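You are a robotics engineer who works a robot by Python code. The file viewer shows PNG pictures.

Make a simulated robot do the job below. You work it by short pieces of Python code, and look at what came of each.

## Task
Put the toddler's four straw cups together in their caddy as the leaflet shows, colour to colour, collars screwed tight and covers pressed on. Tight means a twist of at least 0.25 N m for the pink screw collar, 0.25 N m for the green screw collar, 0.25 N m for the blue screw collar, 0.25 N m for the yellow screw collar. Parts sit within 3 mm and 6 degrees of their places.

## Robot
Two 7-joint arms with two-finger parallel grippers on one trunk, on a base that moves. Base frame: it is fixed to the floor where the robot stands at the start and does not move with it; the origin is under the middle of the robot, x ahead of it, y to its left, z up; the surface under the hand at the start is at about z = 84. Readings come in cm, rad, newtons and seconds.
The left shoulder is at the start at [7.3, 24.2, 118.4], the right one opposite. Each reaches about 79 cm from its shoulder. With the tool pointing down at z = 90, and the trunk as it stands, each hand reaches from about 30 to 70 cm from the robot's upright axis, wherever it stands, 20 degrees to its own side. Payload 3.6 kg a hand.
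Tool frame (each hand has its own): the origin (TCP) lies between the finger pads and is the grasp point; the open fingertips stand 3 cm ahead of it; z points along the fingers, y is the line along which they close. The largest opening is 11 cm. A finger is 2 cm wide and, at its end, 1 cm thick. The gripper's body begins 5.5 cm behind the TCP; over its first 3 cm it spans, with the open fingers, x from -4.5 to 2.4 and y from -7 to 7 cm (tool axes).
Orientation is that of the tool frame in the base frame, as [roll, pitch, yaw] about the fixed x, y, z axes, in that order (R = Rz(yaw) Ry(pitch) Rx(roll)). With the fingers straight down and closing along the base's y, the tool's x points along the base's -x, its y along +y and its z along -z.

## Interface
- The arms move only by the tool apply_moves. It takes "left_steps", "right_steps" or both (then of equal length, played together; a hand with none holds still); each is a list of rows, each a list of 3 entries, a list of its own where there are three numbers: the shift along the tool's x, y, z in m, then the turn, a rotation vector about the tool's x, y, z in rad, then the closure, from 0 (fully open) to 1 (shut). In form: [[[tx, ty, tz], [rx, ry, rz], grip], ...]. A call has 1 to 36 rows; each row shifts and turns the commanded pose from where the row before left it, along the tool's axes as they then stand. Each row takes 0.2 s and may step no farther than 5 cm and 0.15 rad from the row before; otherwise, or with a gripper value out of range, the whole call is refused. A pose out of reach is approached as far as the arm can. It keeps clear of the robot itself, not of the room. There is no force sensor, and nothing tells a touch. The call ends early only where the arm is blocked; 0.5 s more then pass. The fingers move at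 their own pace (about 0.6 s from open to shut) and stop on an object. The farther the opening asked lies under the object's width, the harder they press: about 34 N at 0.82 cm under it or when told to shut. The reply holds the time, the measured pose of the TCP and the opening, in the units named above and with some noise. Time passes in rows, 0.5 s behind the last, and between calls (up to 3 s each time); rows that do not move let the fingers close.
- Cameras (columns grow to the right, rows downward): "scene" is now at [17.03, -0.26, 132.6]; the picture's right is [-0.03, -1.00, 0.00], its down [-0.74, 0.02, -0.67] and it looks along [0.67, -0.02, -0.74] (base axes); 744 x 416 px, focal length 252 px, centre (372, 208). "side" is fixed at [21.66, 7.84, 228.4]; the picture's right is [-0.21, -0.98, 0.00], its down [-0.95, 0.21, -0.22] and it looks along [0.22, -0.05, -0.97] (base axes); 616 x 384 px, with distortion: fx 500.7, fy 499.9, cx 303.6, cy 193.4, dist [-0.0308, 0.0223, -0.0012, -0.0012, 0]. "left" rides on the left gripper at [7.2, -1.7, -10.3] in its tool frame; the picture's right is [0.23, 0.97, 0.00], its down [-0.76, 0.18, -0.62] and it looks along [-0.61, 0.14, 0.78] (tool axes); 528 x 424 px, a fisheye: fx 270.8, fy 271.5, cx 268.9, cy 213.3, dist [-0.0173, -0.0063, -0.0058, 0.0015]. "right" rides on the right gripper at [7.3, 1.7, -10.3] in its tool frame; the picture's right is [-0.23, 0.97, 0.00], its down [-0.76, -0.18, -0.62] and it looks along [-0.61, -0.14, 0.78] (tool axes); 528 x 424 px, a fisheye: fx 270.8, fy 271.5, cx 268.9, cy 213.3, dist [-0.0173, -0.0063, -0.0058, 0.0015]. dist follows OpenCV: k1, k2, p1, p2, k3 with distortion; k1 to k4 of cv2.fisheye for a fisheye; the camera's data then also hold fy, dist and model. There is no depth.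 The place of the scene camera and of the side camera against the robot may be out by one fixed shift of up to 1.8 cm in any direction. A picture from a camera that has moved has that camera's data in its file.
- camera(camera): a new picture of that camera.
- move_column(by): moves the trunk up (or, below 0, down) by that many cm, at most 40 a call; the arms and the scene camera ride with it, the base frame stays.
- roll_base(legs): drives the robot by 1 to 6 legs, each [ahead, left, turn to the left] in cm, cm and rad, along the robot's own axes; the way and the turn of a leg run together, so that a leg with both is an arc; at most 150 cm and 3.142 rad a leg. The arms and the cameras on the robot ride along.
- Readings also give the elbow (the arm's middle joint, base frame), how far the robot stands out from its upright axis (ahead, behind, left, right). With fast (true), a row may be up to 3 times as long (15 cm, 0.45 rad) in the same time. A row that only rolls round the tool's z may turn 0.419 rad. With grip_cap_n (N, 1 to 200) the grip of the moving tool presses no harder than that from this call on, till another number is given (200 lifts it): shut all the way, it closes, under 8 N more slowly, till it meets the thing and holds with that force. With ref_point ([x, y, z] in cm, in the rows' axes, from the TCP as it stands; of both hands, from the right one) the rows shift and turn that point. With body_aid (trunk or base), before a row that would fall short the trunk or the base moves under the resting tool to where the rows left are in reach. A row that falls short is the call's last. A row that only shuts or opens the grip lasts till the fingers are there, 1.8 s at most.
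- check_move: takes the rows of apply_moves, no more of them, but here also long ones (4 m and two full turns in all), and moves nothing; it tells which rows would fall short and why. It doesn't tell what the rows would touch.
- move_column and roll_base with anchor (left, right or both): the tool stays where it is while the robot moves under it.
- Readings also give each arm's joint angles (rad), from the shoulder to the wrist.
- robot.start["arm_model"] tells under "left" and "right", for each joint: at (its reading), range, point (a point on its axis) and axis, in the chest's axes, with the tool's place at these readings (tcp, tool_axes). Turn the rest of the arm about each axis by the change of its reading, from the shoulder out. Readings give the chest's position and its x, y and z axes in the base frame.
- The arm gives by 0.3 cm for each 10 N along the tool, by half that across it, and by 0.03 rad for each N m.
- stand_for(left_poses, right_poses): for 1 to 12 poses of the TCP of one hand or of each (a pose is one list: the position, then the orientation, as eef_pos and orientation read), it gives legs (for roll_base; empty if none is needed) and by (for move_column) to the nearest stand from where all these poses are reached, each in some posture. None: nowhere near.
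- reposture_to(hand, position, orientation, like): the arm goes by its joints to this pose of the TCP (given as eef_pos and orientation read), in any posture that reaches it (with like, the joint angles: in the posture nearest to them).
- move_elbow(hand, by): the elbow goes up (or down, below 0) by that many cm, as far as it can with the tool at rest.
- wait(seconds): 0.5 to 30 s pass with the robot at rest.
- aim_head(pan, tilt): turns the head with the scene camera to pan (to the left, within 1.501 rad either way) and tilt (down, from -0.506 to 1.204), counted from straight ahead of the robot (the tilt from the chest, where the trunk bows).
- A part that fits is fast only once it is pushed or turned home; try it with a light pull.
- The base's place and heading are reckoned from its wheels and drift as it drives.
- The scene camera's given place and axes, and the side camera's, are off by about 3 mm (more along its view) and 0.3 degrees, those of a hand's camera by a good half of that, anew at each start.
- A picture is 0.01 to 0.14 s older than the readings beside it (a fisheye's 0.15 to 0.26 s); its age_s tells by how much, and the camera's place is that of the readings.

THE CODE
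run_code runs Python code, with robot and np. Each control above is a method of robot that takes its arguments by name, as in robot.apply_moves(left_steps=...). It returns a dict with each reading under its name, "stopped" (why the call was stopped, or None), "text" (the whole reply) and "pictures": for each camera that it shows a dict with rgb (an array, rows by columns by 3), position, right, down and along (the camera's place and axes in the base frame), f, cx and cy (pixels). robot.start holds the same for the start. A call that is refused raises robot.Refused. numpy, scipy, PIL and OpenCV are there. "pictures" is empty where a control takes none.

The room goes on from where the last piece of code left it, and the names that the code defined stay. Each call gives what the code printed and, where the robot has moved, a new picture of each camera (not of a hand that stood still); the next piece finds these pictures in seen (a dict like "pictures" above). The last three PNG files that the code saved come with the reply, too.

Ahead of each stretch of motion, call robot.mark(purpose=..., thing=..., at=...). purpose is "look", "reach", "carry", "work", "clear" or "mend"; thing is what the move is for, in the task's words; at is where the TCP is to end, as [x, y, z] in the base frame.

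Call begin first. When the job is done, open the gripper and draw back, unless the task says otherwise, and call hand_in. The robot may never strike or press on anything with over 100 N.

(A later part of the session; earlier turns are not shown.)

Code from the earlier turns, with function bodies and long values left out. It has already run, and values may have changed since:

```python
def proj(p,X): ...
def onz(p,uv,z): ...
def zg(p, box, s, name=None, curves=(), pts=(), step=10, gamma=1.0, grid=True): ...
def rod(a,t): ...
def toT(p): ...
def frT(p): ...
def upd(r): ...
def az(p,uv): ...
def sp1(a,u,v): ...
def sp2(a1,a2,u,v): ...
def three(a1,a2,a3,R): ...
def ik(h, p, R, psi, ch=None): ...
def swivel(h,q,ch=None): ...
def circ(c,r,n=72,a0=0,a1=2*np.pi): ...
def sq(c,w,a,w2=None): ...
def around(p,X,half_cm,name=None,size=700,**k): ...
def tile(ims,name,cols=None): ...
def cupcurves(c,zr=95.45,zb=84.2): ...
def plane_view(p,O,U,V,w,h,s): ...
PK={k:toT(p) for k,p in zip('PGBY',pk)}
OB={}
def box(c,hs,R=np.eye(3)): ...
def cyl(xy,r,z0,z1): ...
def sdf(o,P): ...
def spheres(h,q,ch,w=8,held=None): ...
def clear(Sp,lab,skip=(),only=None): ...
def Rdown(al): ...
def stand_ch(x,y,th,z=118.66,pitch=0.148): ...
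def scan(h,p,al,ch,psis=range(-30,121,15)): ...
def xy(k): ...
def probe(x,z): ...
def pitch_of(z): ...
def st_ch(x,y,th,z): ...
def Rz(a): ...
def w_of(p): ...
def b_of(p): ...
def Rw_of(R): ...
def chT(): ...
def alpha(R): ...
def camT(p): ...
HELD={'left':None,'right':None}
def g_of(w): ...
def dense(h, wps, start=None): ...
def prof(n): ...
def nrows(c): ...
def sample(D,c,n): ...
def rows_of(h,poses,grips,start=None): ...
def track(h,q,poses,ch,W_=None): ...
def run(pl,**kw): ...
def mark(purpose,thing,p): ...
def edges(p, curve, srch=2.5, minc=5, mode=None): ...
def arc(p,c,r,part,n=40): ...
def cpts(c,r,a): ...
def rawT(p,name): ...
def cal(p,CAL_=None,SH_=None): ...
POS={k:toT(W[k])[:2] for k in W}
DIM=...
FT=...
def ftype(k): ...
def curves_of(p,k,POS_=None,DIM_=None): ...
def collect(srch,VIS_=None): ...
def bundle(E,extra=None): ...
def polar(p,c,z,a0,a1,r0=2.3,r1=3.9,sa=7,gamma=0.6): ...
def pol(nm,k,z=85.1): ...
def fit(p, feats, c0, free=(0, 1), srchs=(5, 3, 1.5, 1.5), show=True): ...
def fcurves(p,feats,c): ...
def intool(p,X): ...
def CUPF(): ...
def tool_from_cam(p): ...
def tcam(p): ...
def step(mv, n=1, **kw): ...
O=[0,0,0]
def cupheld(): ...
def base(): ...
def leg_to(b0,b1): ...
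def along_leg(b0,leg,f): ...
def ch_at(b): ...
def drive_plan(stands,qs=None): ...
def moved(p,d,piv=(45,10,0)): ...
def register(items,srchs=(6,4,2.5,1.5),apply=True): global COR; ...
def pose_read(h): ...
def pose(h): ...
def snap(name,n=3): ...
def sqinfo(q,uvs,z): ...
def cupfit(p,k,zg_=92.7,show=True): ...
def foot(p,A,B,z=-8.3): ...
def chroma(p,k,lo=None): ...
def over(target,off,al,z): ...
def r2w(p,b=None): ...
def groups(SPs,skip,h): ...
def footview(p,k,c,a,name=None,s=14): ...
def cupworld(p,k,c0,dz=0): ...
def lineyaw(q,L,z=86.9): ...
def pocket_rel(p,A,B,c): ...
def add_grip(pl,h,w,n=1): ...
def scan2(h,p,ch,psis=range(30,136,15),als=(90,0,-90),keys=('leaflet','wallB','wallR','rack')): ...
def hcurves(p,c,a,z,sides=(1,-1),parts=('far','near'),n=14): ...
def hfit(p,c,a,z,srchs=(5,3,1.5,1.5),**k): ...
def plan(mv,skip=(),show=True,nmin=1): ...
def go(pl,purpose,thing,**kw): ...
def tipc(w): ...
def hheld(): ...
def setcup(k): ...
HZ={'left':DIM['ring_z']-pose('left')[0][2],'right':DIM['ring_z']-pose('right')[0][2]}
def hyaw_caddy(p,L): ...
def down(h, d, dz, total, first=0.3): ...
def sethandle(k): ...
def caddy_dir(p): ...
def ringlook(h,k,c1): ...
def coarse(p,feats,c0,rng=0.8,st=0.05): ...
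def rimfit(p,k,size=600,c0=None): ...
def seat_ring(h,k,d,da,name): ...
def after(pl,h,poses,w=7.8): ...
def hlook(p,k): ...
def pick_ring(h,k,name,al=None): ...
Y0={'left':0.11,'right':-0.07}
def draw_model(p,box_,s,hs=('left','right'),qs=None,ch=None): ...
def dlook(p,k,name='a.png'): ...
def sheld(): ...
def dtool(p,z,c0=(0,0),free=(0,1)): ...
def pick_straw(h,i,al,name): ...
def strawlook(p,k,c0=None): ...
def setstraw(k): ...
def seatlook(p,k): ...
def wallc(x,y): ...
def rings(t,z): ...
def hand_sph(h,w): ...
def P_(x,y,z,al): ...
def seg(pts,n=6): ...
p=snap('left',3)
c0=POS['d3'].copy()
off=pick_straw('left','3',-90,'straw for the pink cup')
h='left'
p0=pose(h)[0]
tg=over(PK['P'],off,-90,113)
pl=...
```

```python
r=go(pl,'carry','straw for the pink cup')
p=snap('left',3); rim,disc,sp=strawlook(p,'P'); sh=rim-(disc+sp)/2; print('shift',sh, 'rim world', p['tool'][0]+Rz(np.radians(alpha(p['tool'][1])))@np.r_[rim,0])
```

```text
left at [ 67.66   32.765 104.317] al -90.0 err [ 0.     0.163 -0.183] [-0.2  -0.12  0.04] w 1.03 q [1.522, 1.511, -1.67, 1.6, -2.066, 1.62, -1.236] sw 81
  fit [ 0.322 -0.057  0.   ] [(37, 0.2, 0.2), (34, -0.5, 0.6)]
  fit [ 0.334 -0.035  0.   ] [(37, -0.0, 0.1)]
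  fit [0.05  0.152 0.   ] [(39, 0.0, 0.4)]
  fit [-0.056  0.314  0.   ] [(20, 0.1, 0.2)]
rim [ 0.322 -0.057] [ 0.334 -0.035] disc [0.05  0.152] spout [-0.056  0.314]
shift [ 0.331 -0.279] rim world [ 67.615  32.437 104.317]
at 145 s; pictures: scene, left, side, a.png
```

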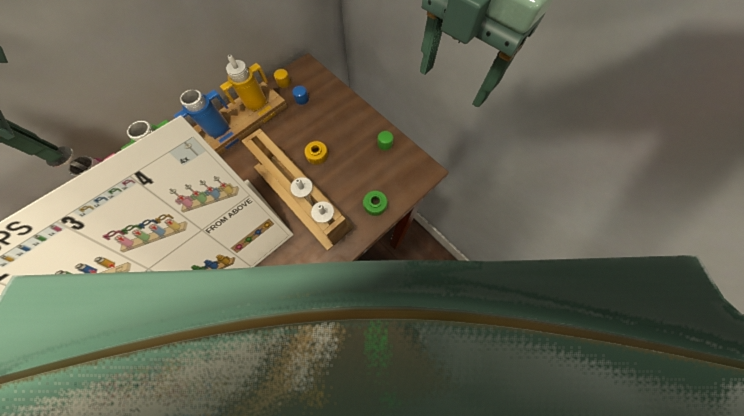

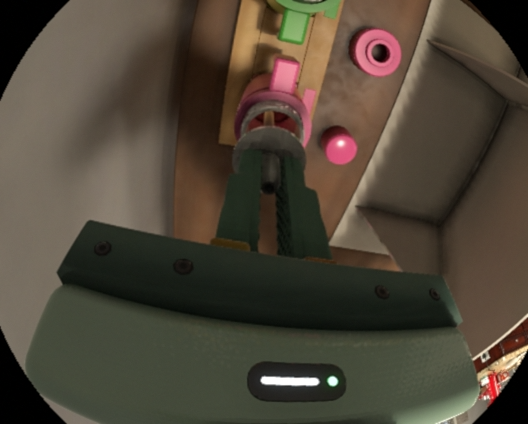

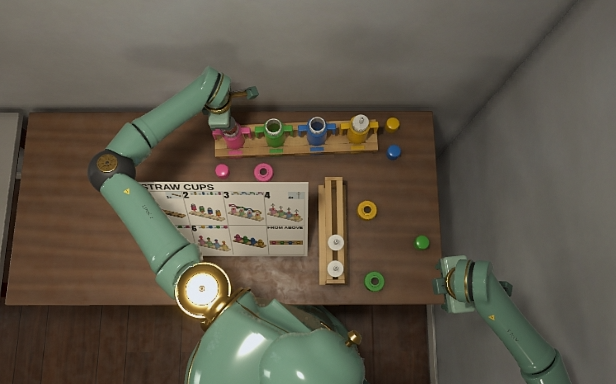

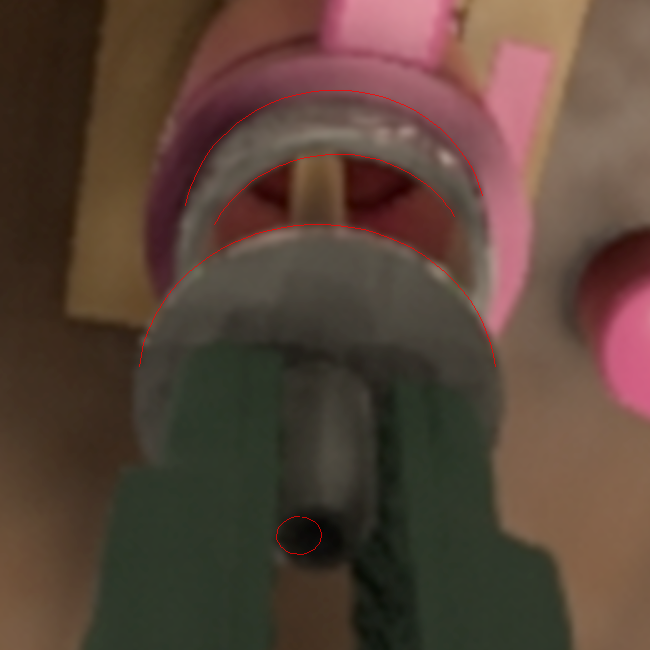

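```python
mark('carry','straw for the pink cup',[67.6,32.45,101.2])
r=down('left',[.29,-.2],1.0,3.12)
p=snap('left',3); im=seatlook(p,'P'); im.save('a.png')
```

```text
left at [ 67.486  32.425 101.315] al -89.9 moved [-0.174 -0.34  -3.003] tilt [-0.21 -0.13] w 1.03 q [1.457, 1.484, -1.695, 1.581, -2.028, 1.506, -1.18]
spout [-0.472  0.246] disc [-0.552  0.271] neck/ring [-0.396  0.269] world [ 67.731  32.898 101.315]
at 146 s; pictures: scene, left, side, a.png
```

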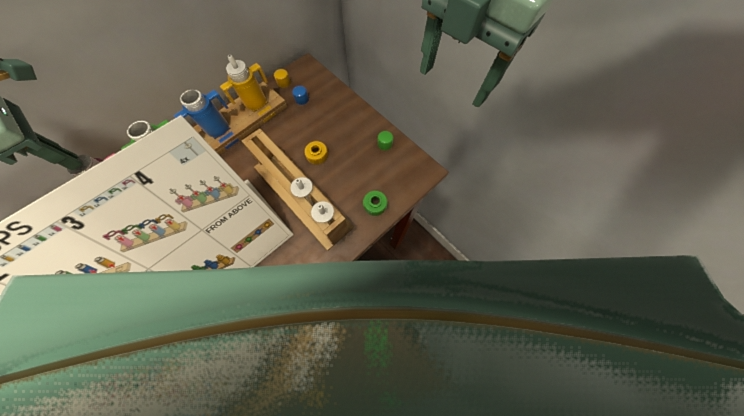

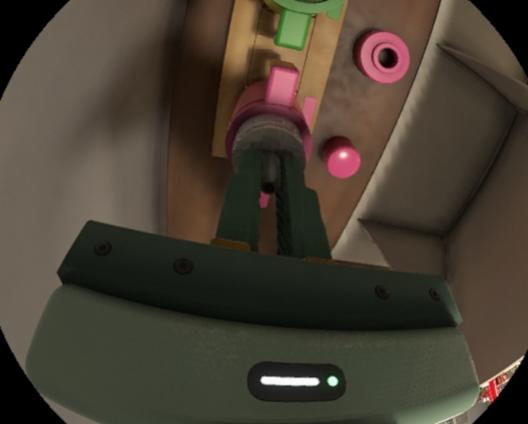

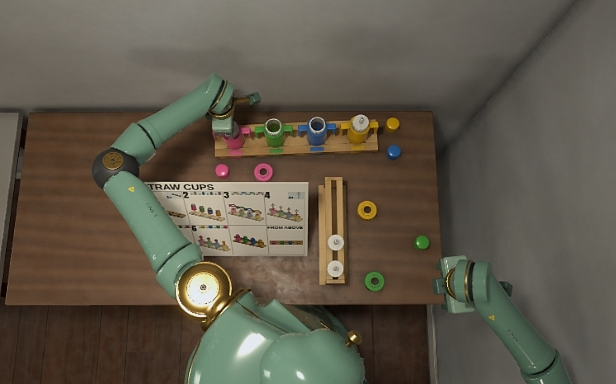

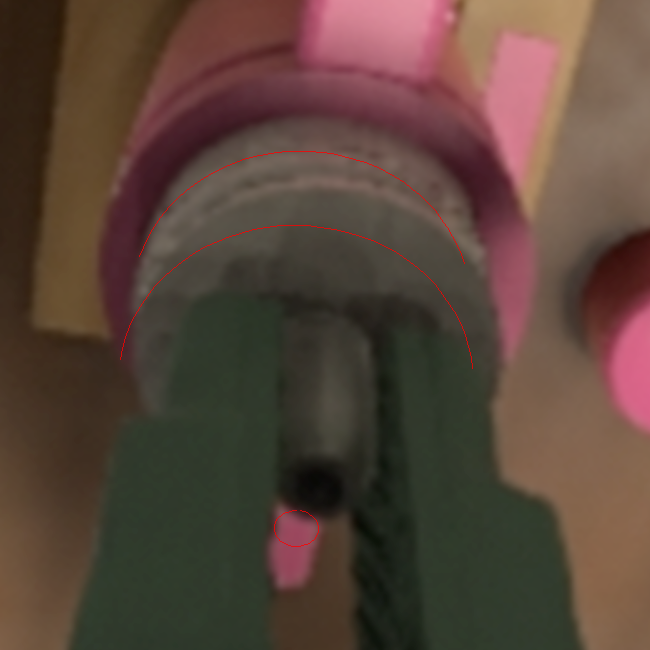

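```python
mark('clear','straw for the pink cup',pose('left')[0])
r=step({'left':[(O,O,3.6)]}); HELD['left']=None; setstraw('P')
def seatlook2(p,k):
    h=p['name']; t,R=p['tool']; qq=tcam(p); zr=97.6-t[2]
    G=[(2.10,zr,(-80,80))]; F=[(2.2,zr-1.84,(-70,70))]
    c=fit(qq,F,coarse(qq,F,(0,Y0[h]),rng=.3),srchs=(1.5,1.5),show=False); e=fit(qq,G,c,srchs=(1.5,1.5),show=False)
    # dark bore of the spout
    u=proj(qq,np.array([[e[0],e[1],zr+2.97]]))[0]; g=qq['rgb'].astype(float).mean(2); x0,y0=int(round(u[0])),int(round(u[1])); W=g[y0-5:y0+6,x0-5:x0+6]
    w=np.clip(W.min()+.5*(np.median(W)-W.min())-W,0,None); yy,xx=np.mgrid[y0-5:y0+6,x0-5:x0+6]; uv=np.array([(w*xx).sum(),(w*yy).sum()])/w.sum(); tt=onz(qq,uv,zr+2.97)
    print('spout',tt[:2],'disc',e[:2],'neck/ring',c[:2],'world',t+Rz(np.radians(alpha(R)))@np.r_[c[:2],0])
    return zg(qq,(205,90,335,220),5,curves=fcurves(qq,F,c)+fcurves(qq,G,e)+[circ(tt,.22)],gamma=.7,grid=False)
p=snap('left',4); seatlook2(p,'P').save('a.png')
```

```text
left at [ 67.567  32.402 101.197] al -89.9 moved [ 0.08  -0.023 -0.118] tilt [-0.22 -0.16] w 3.54 q [1.456, 1.482, -1.696, 1.58, -2.025, 1.501, -1.176]
spout [0.061 0.092] disc [-0.052  0.09 ] neck/ring [-0.053  0.117] world [ 67.684  32.455 101.197]
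at 147 s; pictures: scene, left, side, a.png
```

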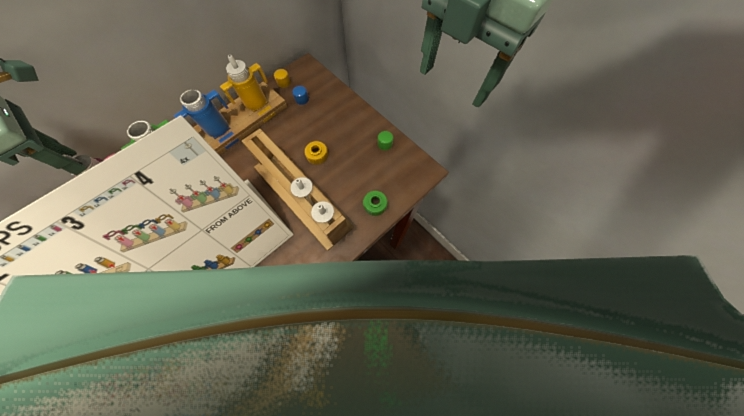

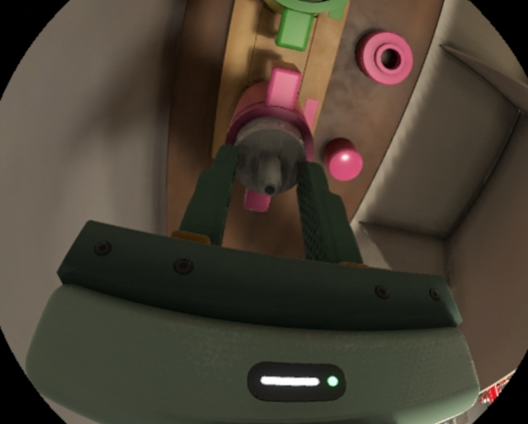

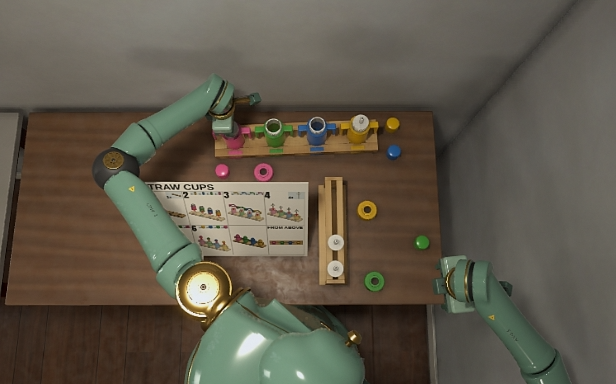

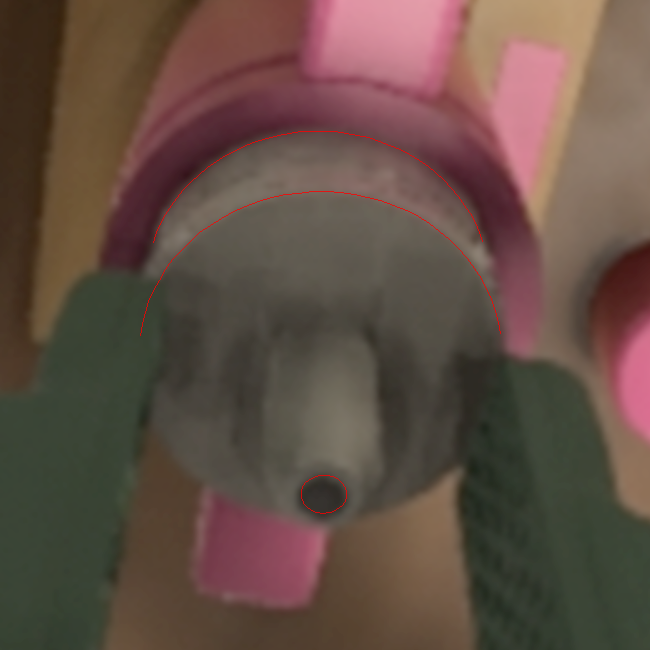

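```python
q=cal(p); print(FT['col'],FT['cov'],DIM)
Fc=[(1.03,87.15,'near'),(2.65,86.65,'far')]; cP=fit(q,Fc,coarse(q,Fc,POS['colP'],rng=.8),srchs=(2,1.5,1.5))
Fv=[(1.88,87.49,'far')]; vP=fit(q,Fv,coarse(q,Fv,POS['covP'],rng=.8),srchs=(2,1.5,1.5))
tile([around(q,cP+[0,0,86],4.5,size=450,curves=fcurves(q,Fc,cP),grid=False),around(q,vP+[0,0,86],4.5,size=450,curves=fcurves(q,Fv,vP),grid=False)],'a.png',2)
h='left'; p0=pose(h)[0]; c=POS['d2']+[-.11-.1,0]
pl=plan({h:dict(w=[([p0[0],p0[1],107],-90,2.5),([57,20,117],-90,6),([41,6,116.5],-90,5),([c[0],c[1],109],-90,3),([c[0],c[1],103.5],-90,0,.6)])})
```

```text
[('hole_r', 'boss_z', 'near'), ('col_r', 'col_z', 'far')] [('cov_r', 'cov_z', 'far')] {'disc_r': np.float64(2.1523995486010574), 'disc_z': np.float64(94.93078580813697), 'rim_r': np.float64(2.1749454674627393), 'rim_z': np.float64(95.78898704894272), 'rin_r': np.float64(1.8292457041970085), 'hole_r': np.float64(1.030423528202446), 'boss_z': np.float64(87.14544529246061), 'col_r': np.float64(2.653779538487933), 'col_z': np.float64(86.64513847672798), 'ring_r': np.float64(2.8905436389316272), 'ring_i': np.float64(2.241374391031916), 'ring_z': np.float64(89.17165032264963), 'cov_r': np.float64(1.8786495613850365), 'cov_z': np.float64(87.49266879433455), 'body_r': np.float64(2.82358216825403), 'bot_z': np.float64(85.2359045530039), 'nb_z': 92.7, 'arm_w': 0.85, 'arm_l': 5.4, 'top_z': 97.6}
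  fit [58.205 24.073  0.   ] [(40, 0.0, 0.0), (40, 0.0, 0.1)]
  fit [58.817 35.912  0.   ] [(40, -0.1, 0.2)]
  left 17 rows (halves): upper:  | hand: wallB 4.8@1 | finger: neckP 0.9@1, spoutP 1.0@2, cupP 3.0@1
   q end [ 1.36  0.68 -1.56  2.23 -2.46  1.92  0.08] margin j4 0.25 sw [79, 88, 94, 94, 95, 96, 96] miss 0.00
  arm to arm 13.2 | check: every row is in reach
at 147 s; pictures: scene, side, a.png
```

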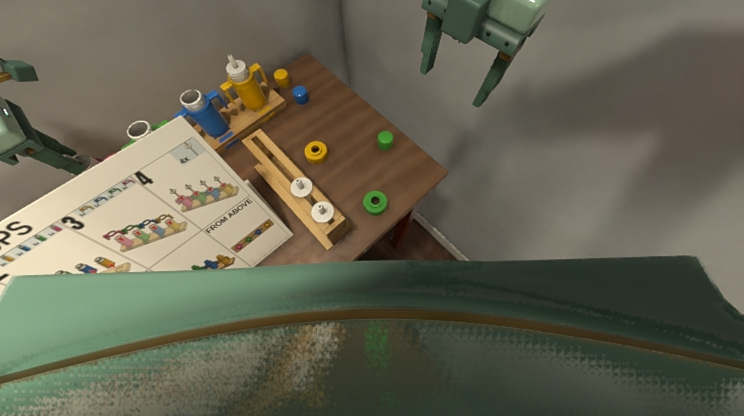

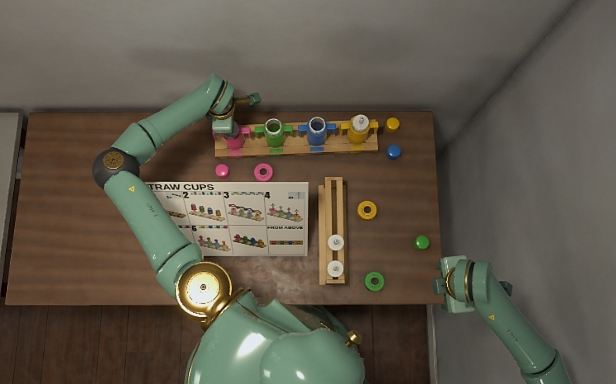

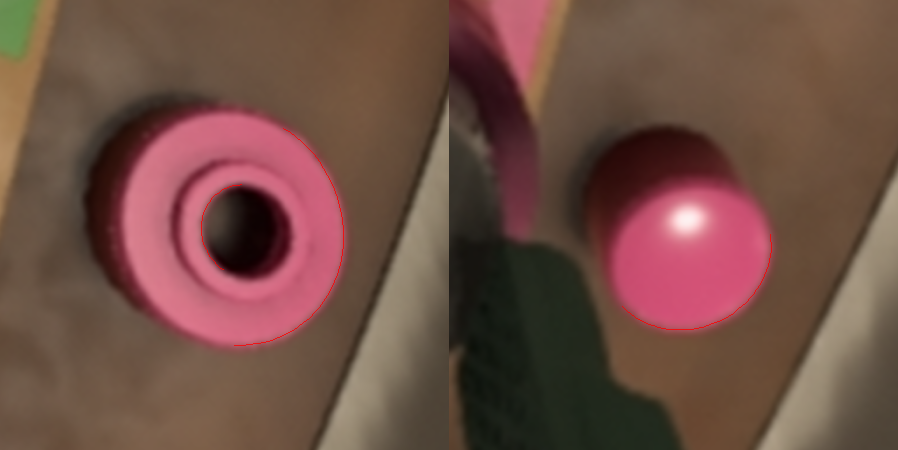

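```python
POS['colP']=cP[:2]; POS['covP']=vP[:2]
r=go(pl,'reach','straw for the green cup')
p=snap('left',3); c0=POS['d2'].copy(); print(dlook(p,'d2'),c0)
```

```text
left at [ 35.989   4.007 103.571] al -89.9 err [-0.112  0.106  0.071] [0.   0.09 0.09] w 3.54 q [1.393, 0.684, -1.595, 2.232, -2.424, 1.876, 0.112] sw 94
  fit [36.17   3.941  0.   ] [(36, 0.1, 0.2)]
[36.17   3.941] [36.311  3.902]
at 150 s; pictures: scene, left, side, a.png
```

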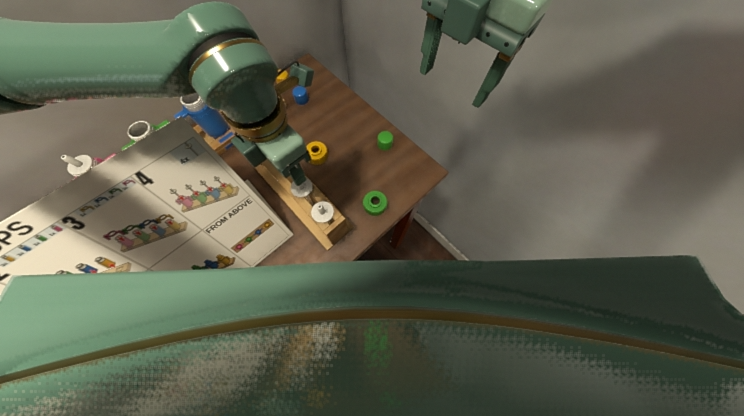

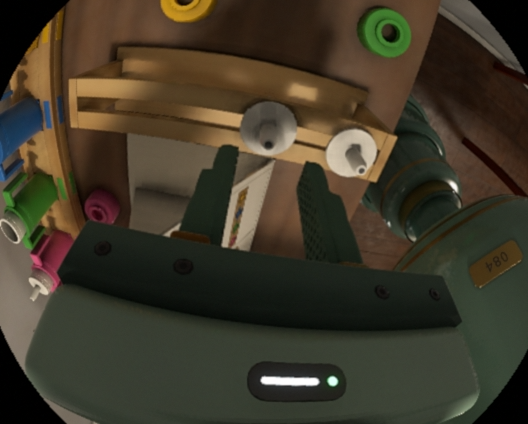

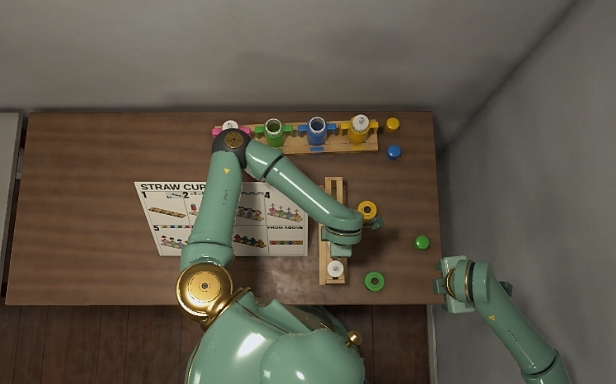

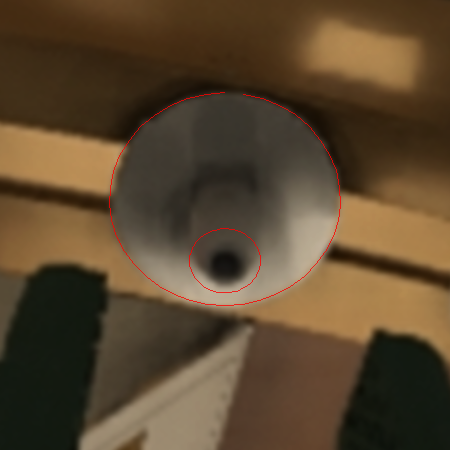

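```python
off=pick_straw('left','2',-90,'straw for the green cup'); print(off,HZ)
h='left'; p0=pose(h)[0]; tg=over(PK['G']+[-.14,-.1,0],off,-90,113)
pl=plan({h:dict(w=[([p0[0],p0[1],111.5],-90,2.5,.8),([56,4.5,113.5],-90,7),([tg[0],tg[1],114],-90,2,.9),([tg[0],tg[1],104.5],-90,0,.5)])},skip=('neckG','cupG','hG','rack'))
for ps,R in pl[h]['poses']: print(ps.round(1),end=' ')
```

```text
left 5 rows (halves): upper: leaflet 5.9@10 | hand: leaflet 5.7@10 | finger: rack 1.1@10, d1 1.9@10, s1 2.9@10
   q end [ 1.29  0.67 -1.66  2.16 -2.52  1.78  0.13] margin j4 0.29 sw [94, 94, 94, 94, 94, 94] miss 0.00
  arm to arm 14.4 | check: every row is in reach
left at [36.115  3.976 98.333] al -89.9 err [0.055 0.035 0.033] [0.07 0.11 0.13] w 1.05 q [1.29, 0.672, -1.658, 2.159, -2.513, 1.777, 0.126] sw 94
  fit [-0.029  0.137  0.   ] [(39, -0.0, 0.2)]
[-0.029  0.137  0.   ] {'left': np.float64(-3.453476859107667), 'right': np.float64(-3.473375241121147)}
  left 20 rows (halves): upper:  | hand: wallB 4.4@33, leaflet 5.8@1 | finger: d1 3.3@1, s1 4.3@1, leaflet 5.7@17 | held: table 2.0@1, d1 2.4@1, s1 4.0@2
   q end [ 1.54  1.21 -1.66  1.52 -2.1   1.67 -1.03] margin j4 0.25 sw [94, 93, 90, 89, 85, 83] miss 0.00
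  arm to arm 12.7 | check: every row is in reach
[36.1  4.  99.2] [ 36.1   4.  101. ] [ 36.1   4.  103.6] [ 36.1   4.  107.1] [ 36.5   4.  110.6] [ 40.3   4.1 111.9] [ 44.6   4.2 112.4] [ 49.    4.3 112.8] [ 53.2   5.  113.2] [ 56.9   6.8 113.5] [ 59.8   9.5 113.7] [ 62.1  12.7 113.8] [ 64.5  15.8 113.9] [ 66.8  19.  114. ] [ 68.   20.4 112.1] [ 68.   20.5 110. ] [ 68.   20.5 107.8] [ 68.   20.5 106.1] [ 68.   20.5 105. ] [ 68.   20.5 104.5]
at 152 s; pictures: scene, left, side, a.png
```

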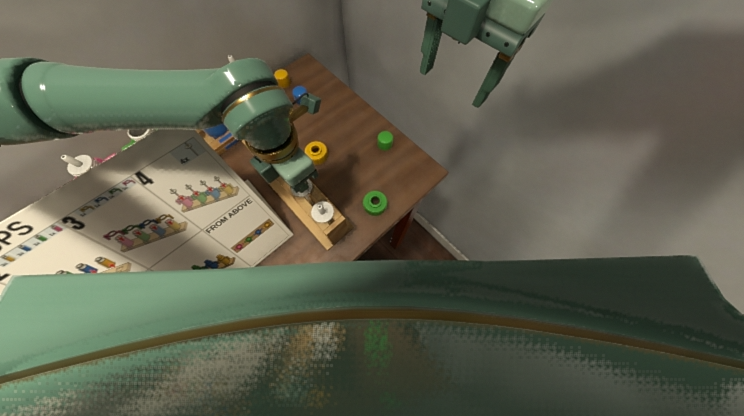

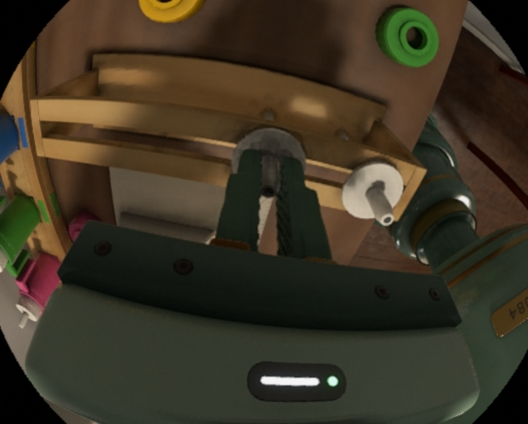

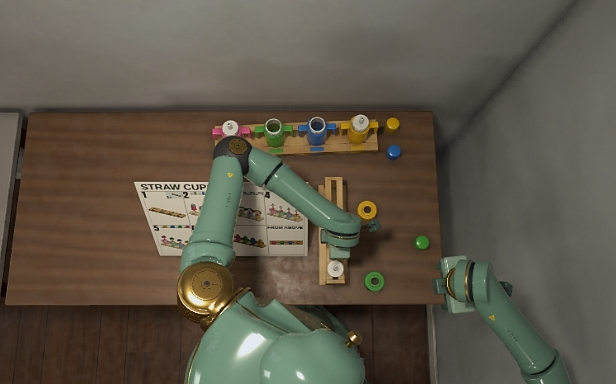

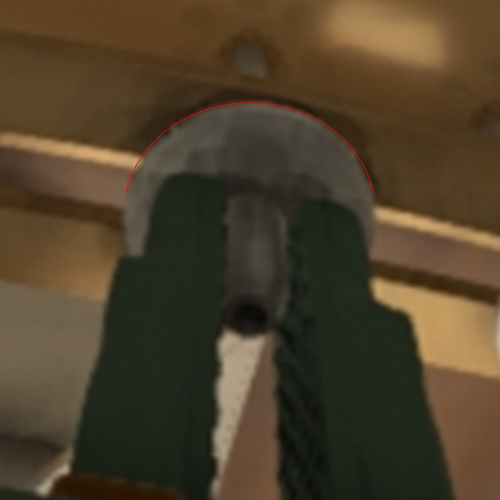

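```python
r=go(pl,'carry','straw for the green cup')
p=snap('left',3); rim,disc,sp=strawlook(p,'G'); sh=rim-disc; print('shift',sh, 'rim world', p['tool'][0]+Rz(np.radians(alpha(p['tool'][1])))@np.r_[rim,0])
```

```text
left at [ 67.949  20.164 104.525] al -90.3 err [-0.013 -0.288  0.025] [ 0.03 -0.18 -0.34] w 1.04 q [1.536, 1.206, -1.653, 1.518, -2.103, 1.669, -1.038] sw 84
  fit [-0.321  0.173  0.   ] [(39, 0.3, 0.3), (36, -0.8, 0.8)]
  fit [-0.301  0.19   0.   ] [(40, 0.0, 0.1)]
  fit [-0.049  0.152  0.   ] [(33, -0.0, 0.1)]
  fit [-0.309  0.077  0.   ] [(19, -0.0, 0.2)]
rim [-0.321  0.173] [-0.301  0.19 ] disc [-0.049  0.152] spout [-0.309  0.077]
shift [-0.262  0.029] rim world [ 68.132  20.474 104.525]
at 157 s; pictures: scene, left, side, a.png
```

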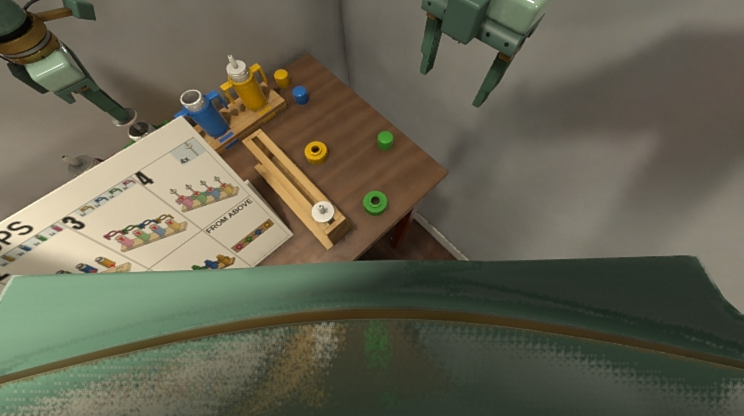

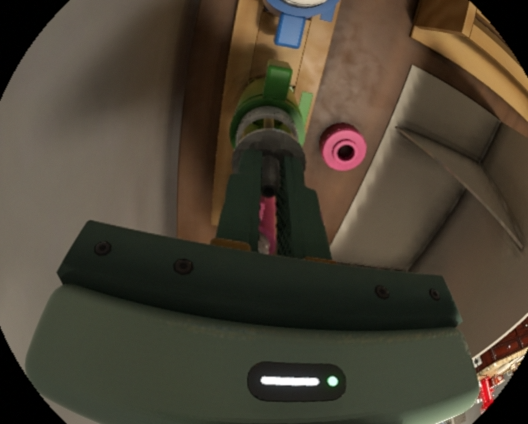

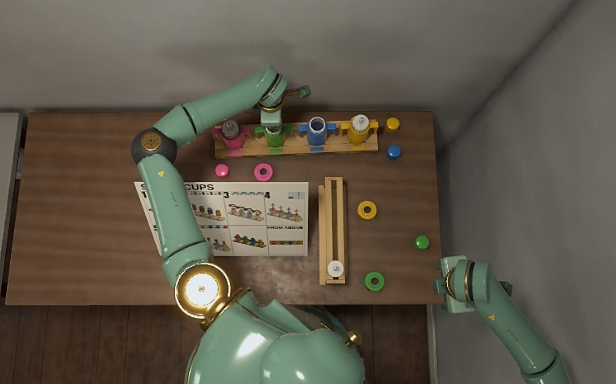

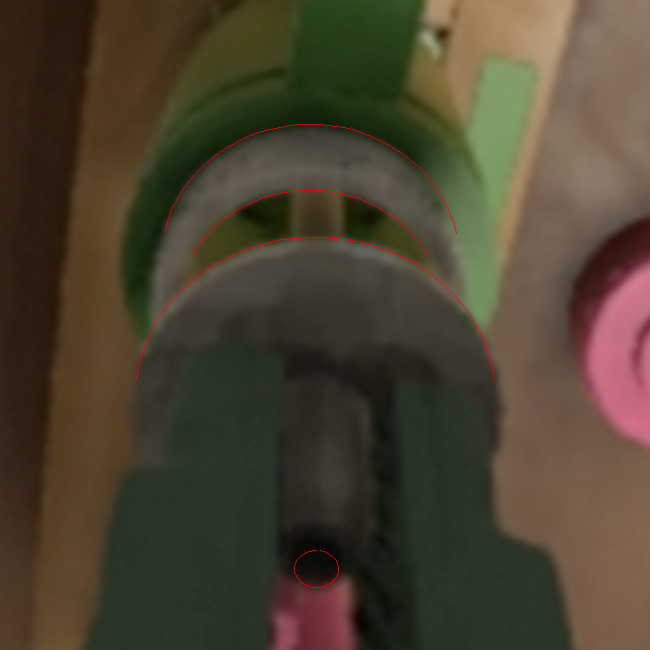

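```python
def seat_straw(h,k,name,sh):
    p0=pose(h)[0]; tot=p0[2]-(97.75-HZ[h])+.03
    mark('carry',name,np.r_[PK[k][:2],97.75-HZ[h]]); down(h,sh,1.0,tot)
    mark('clear',name,pose(h)[0]); step({h:[(O,O,3.6)]}); HELD[h]=None; setstraw(k)
    p=snap(h,4); seatlook2(p,k).save('a.png'); return p
p=seat_straw('left','G','straw for the green cup',[-.26,.03])
```

```text
left at [ 68.051  20.407 101.129] al -90.4 moved [ 0.102  0.243 -3.396] tilt [-0.09 -0.16] w 1.04 q [1.456, 1.189, -1.651, 1.485, -2.082, 1.569, -1.009]
left at [ 68.043  20.35  101.07 ] al -90.5 moved [-0.008 -0.057 -0.059] tilt [-0.02 -0.12] w 3.66 q [1.454, 1.187, -1.651, 1.482, -2.082, 1.569, -1.011]
spout [-0.067  0.093] disc [-0.15   0.078] neck/ring [-0.129  0.08 ] world [ 68.124  20.477 101.07 ]
at 159 s; pictures: scene, left, side, a.png
```

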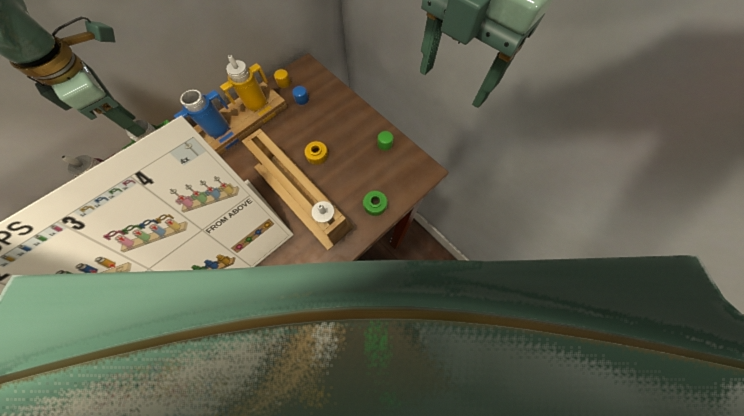

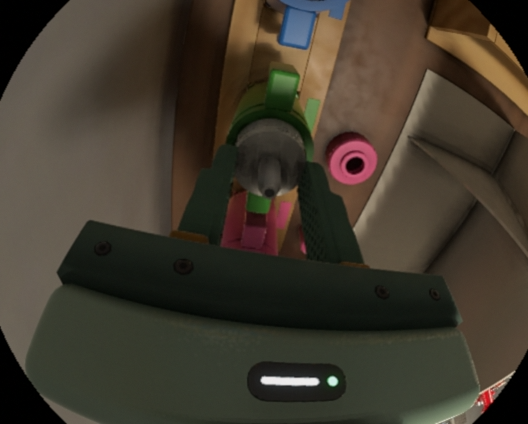

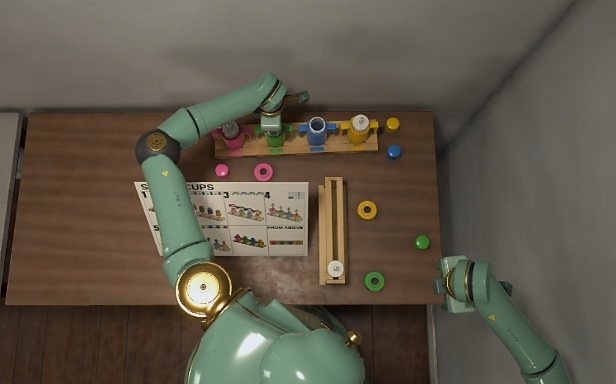

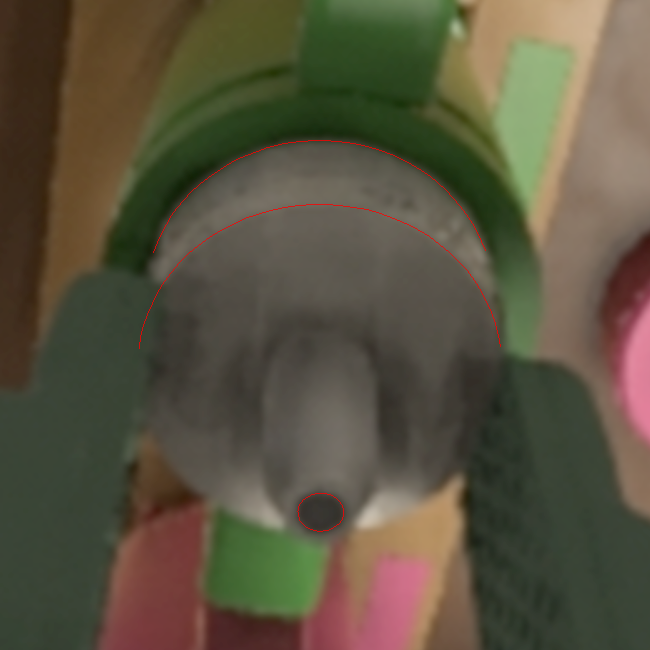

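```python
h='left'; p0=pose(h)[0]; c=POS['d1']+[-.11-.1,0]
pl=plan({h:dict(w=[([p0[0],p0[1],107],-90,2.5),([54,8,116],-90,6),([37,4.5,113],-90,5),([c[0],c[1],108],-90,3),([c[0],c[1],103.5],-90,0,.6)])})
after(pl,h,seg([list(c)+[103.5,-90],list(c)+[98.3,-90],list(c)+[111.5,-90]]),3.6)
r=go(pl,'reach','straw for the blue cup')
p=snap('left',3); c0=POS['d1'].copy(); print(dlook(p,'d1'),c0)
```

```text
left 16 rows (halves): upper:  | hand: wallB 4.3@1 | finger: neckG 0.8@1, spoutG 1.1@2, cupG 2.9@1
   q end [ 1.38  0.52 -1.64  2.33 -2.48  1.93  0.35] margin j4 0.16 sw [82, 87, 90, 92, 95, 96, 96] miss 0.00
  arm to arm 10.9 | check: every row is in reach
  then [ 1.54  0.51 -1.47  2.37 -2.28  2.05  0.32] margin j4 0.15 sw 96 upper: leaflet 5.0@6 | hand:  | finger: d1 0.4@6, s1 1.0@6, rack 1.1@6
left at [ 29.219   4.107 103.601] al -89.9 err [ 0.038 -0.09   0.101] [ 0.14 -0.13  0.06] w 3.66 q [1.421, 0.518, -1.655, 2.335, -2.45, 1.906, 0.37] sw 95
  fit [29.238  4.02   0.   ] [(39, -0.5, 0.5)]
[29.238  4.02 ] [29.391  4.197]
at 162 s; pictures: scene, left, side, a.png
```

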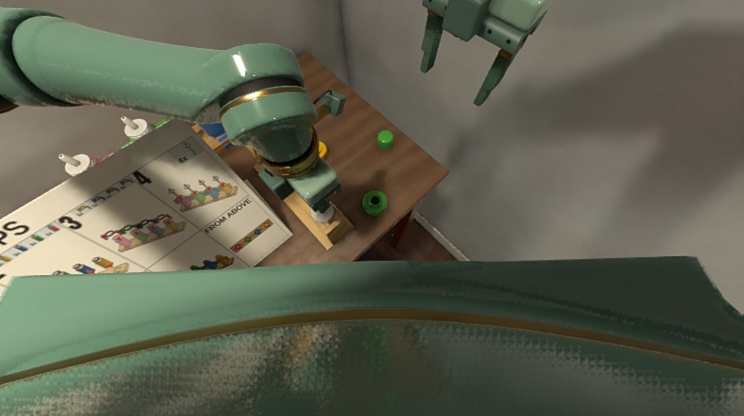

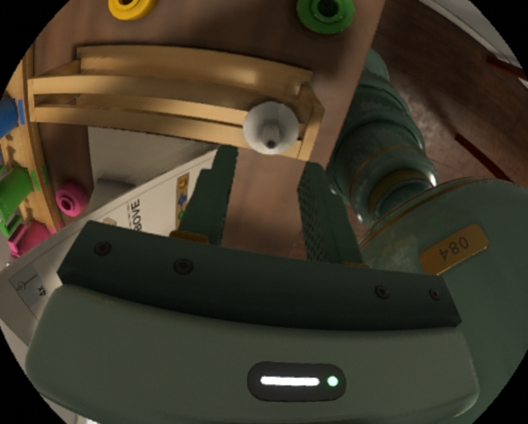

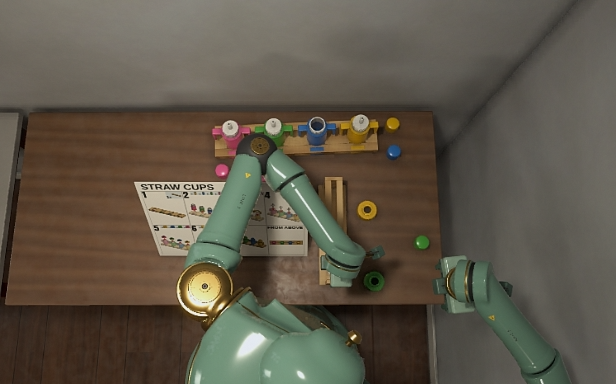

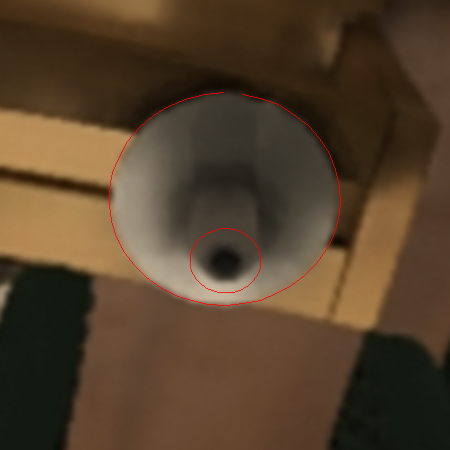

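```python
off=pick_straw('left','1',-90,'straw for the blue cup'); print(off,HZ)
h='left'; p0=pose(h)[0]; tg=over(PK['B']+[-.1,-.1,0],off,-90,113)
pl=plan({h:dict(w=[([p0[0],p0[1],111.5],-90,2.5,.8),([54,4,113.5],-90,7),([tg[0],tg[1],114],-90,2,.9),([tg[0],tg[1],104.5],-90,0,.5)])},skip=('neckB','cupB','hB','rack'))
for ps,R in pl[h]['poses']: print(ps.round(1),end=' ')
```

```text
left 5 rows (halves): upper: leaflet 5.4@10 | hand:  | finger: rack 1.1@10
   q end [ 1.32  0.51 -1.75  2.26 -2.57  1.81  0.38] margin j4 0.19 sw [94, 94, 95, 95, 95, 95] miss 0.00
  arm to arm 11.7 | check: every row is in reach
left at [29.146  4.041 98.333] al -89.9 err [0.018 0.021 0.033] [-0.27  0.17  0.11] w 1.02 q [1.318, 0.513, -1.747, 2.265, -2.566, 1.808, 0.384] sw 95
  fit [-0.094  0.149  0.   ] [(38, -0.1, 0.3)]
[-0.094  0.149  0.   ] {'left': np.float64(-3.453257861225552), 'right': np.float64(-3.473375241121147)}
  left 20 rows (halves): upper: leaflet 5.7@1 | hand: wallB 3.9@33 | finger:  | held: table 2.0@1, leaflet 5.0@19, caddy 5.0@40
   q end [ 1.56  0.86 -1.66  1.26 -2.09  1.7  -0.97] margin j4 0.15 sw [95, 94, 89, 87, 85, 84] miss 0.00
  arm to arm 9.9 | check: every row is in reach
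[29.1  4.  99.2] [ 29.1   4.  101. ] [ 29.1   4.  103.6] [ 29.1   4.  107.1] [ 29.5   4.  110.6] [ 33.4   4.  111.8] [ 37.8   4.  112.2] [ 42.2   4.  112.5] [ 46.6   4.  112.9] [ 50.9   4.2 113.2] [ 55.    4.7 113.5] [ 59.    5.6 113.7] [ 62.8   6.7 113.8] [ 66.6   7.8 113.9] [ 68.4   8.4 112.2] [ 68.4   8.4 110. ] [ 68.4   8.4 107.8] [ 68.4   8.4 106.1] [ 68.4   8.4 105. ] [ 68.4   8.4 104.5]
at 164 s; pictures: scene, left, side, a.png
```

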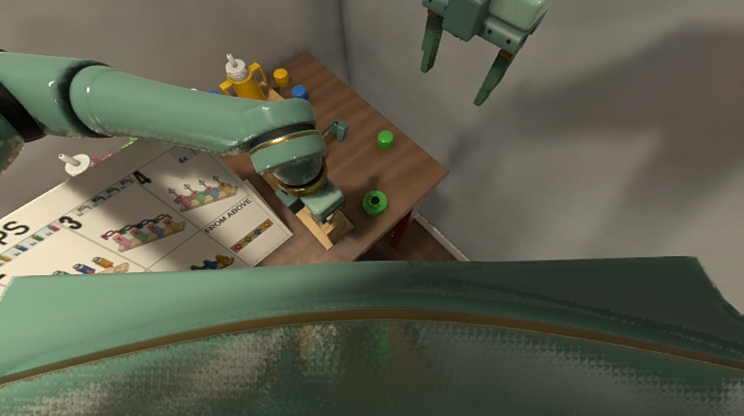

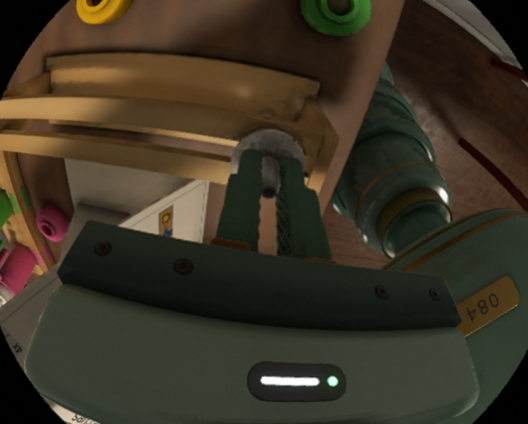

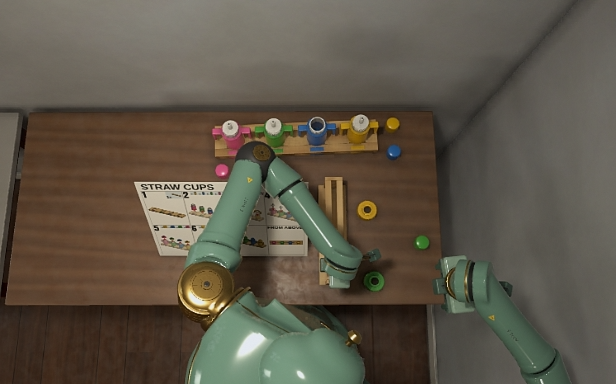

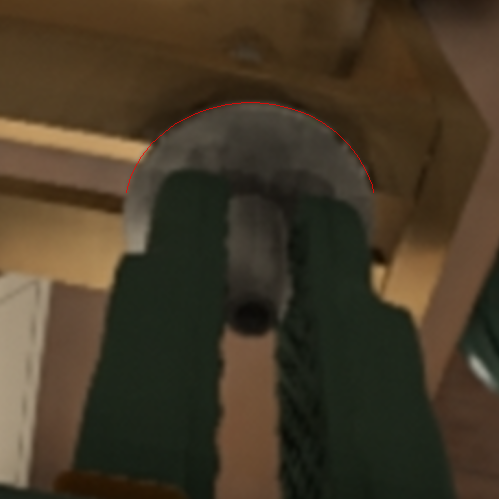

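```python
r=go(pl,'carry','straw for the blue cup')
p=snap('left',3); rim,disc,sp=strawlook(p,'B'); sh=rim-disc; print('shift',sh, 'rim world', p['tool'][0]+Rz(np.radians(alpha(p['tool'][1])))@np.r_[rim,0])
```

```text
left at [ 68.371   8.408 104.475] al -89.9 err [-0.069  0.001 -0.025] [-0.01 -0.19  0.11] w 0.99 q [1.567, 0.866, -1.674, 1.262, -2.082, 1.689, -0.956] sw 84
  fit [0.007 0.081 0.   ] [(39, 0.2, 0.3), (32, -0.9, 0.9)]
  fit [0.024 0.091 0.   ] [(38, 0.0, 0.2)]
  fit [-0.108  0.159  0.   ] [(36, -0.0, 0.2)]
  fit [-0.356  0.064  0.   ] [(26, -0.2, 0.3)]
rim [0.007 0.081] [0.024 0.091] disc [-0.108  0.159] spout [-0.356  0.064]
shift [ 0.124 -0.073] rim world [ 68.457   8.392 104.475]
at 168 s; pictures: scene, left, side, a.png
```

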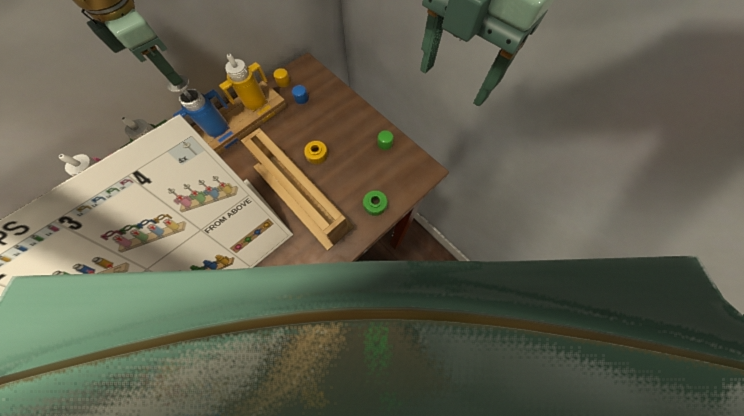

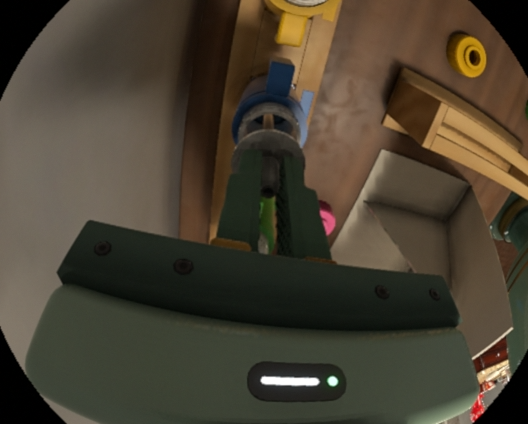

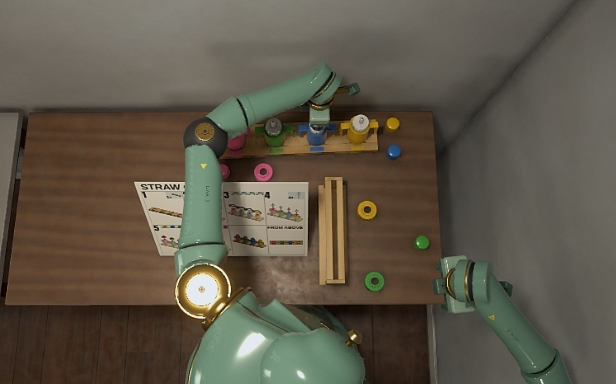

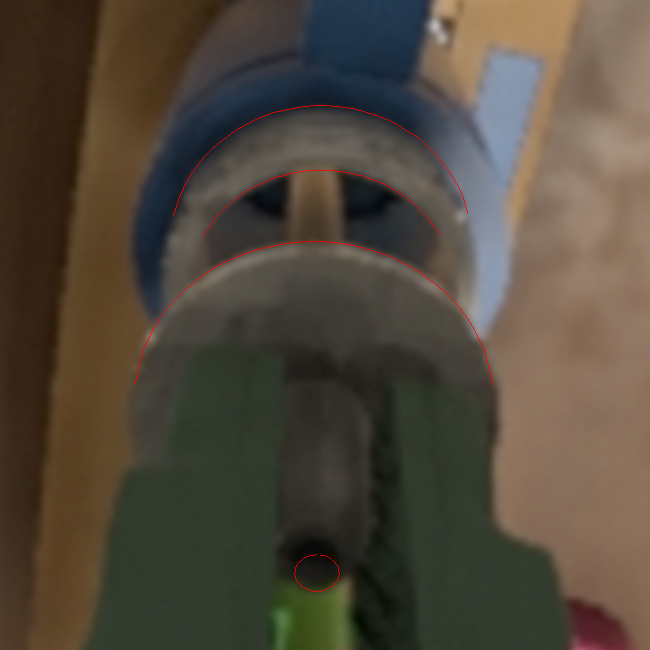

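```python
pB0=p
p=seat_straw('left','B','straw for the blue cup',[.12,-.07]); pB1=p
for k in ['leaflet','leafbase','caddy','hP','hG','cupG','wallB','colP','rack']: print(k,OB[k])
```

```text
left at [ 68.37    8.257 101.232] al -89.9 moved [-0.001 -0.151 -3.243] tilt [-0.03 -0.15] w 1.02 q [1.496, 0.845, -1.663, 1.229, -2.077, 1.616, -0.934]
left at [ 68.411   8.247 101.191] al -89.9 moved [ 0.041 -0.01  -0.041] tilt [ 0.02 -0.14] w 3.67 q [1.496, 0.843, -1.663, 1.225, -2.077, 1.614, -0.935]
spout [-0.204  0.084] disc [-0.234  0.128] neck/ring [-0.204  0.146] world [ 68.557   8.452 101.191]
leaflet ('b', array([41.575, 32.5  , 97.35 ]), array([15.15, 21.3 ,  0.25]), array([[ 0.504, -0.   , -0.863],
       [ 0.   ,  1.   , -0.   ],
       [ 0.863,  0.   ,  0.504]]))
leafbase ('b', array([44. , 32.5, 84.4]), array([10.3 , 21.3 ,  0.25]), array([[1., 0., 0.],
       [0., 1., 0.],
       [0., 0., 1.]]))
caddy ('b', array([68.3, 14.7, 85.6]), array([ 4.7, 24.2,  1.3]), array([[ 0.999, -0.047,  0.   ],
       [ 0.047,  0.999,  0.   ],
       [ 0.   ,  0.   ,  1.   ]]))
hP ('b', array([67.8 , 32.55, 93.35]), array([0.9, 5.5, 2.4]), array([[ 0.999, -0.037,  0.   ],
       [ 0.037,  0.999,  0.   ],
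       [ 0.   ,  0.   ,  1.   ]]))
hG ('b', array([68.24, 20.58, 93.35]), array([0.9, 5.5, 2.4]), array([[ 0.999, -0.037,  0.   ],
       [ 0.037,  0.999,  0.   ],
       [ 0.   ,  0.   ,  1.   ]]))
cupG ('c', array([68.24 , 20.58 , 90.875]), 2.9, 4.875)
wallB ('b', array([ 89.5,   0. , 100. ]), array([ 10., 200., 200.]), array([[1., 0., 0.],
       [0., 1., 0.],
       [0., 0., 1.]]))
colP ('c', array([57.962, 24.069, 85.65 ]), 2.7, 1.4499999999999957)
rack ('b', array([40.1 ,  4.15, 89.2 ]), array([14.6,  2.5,  5. ]), array([[1., 0., 0.],
       [0., 1., 0.],
       [0., 0., 1.]]))
at 170 s; pictures: scene, left, side, a.png
```

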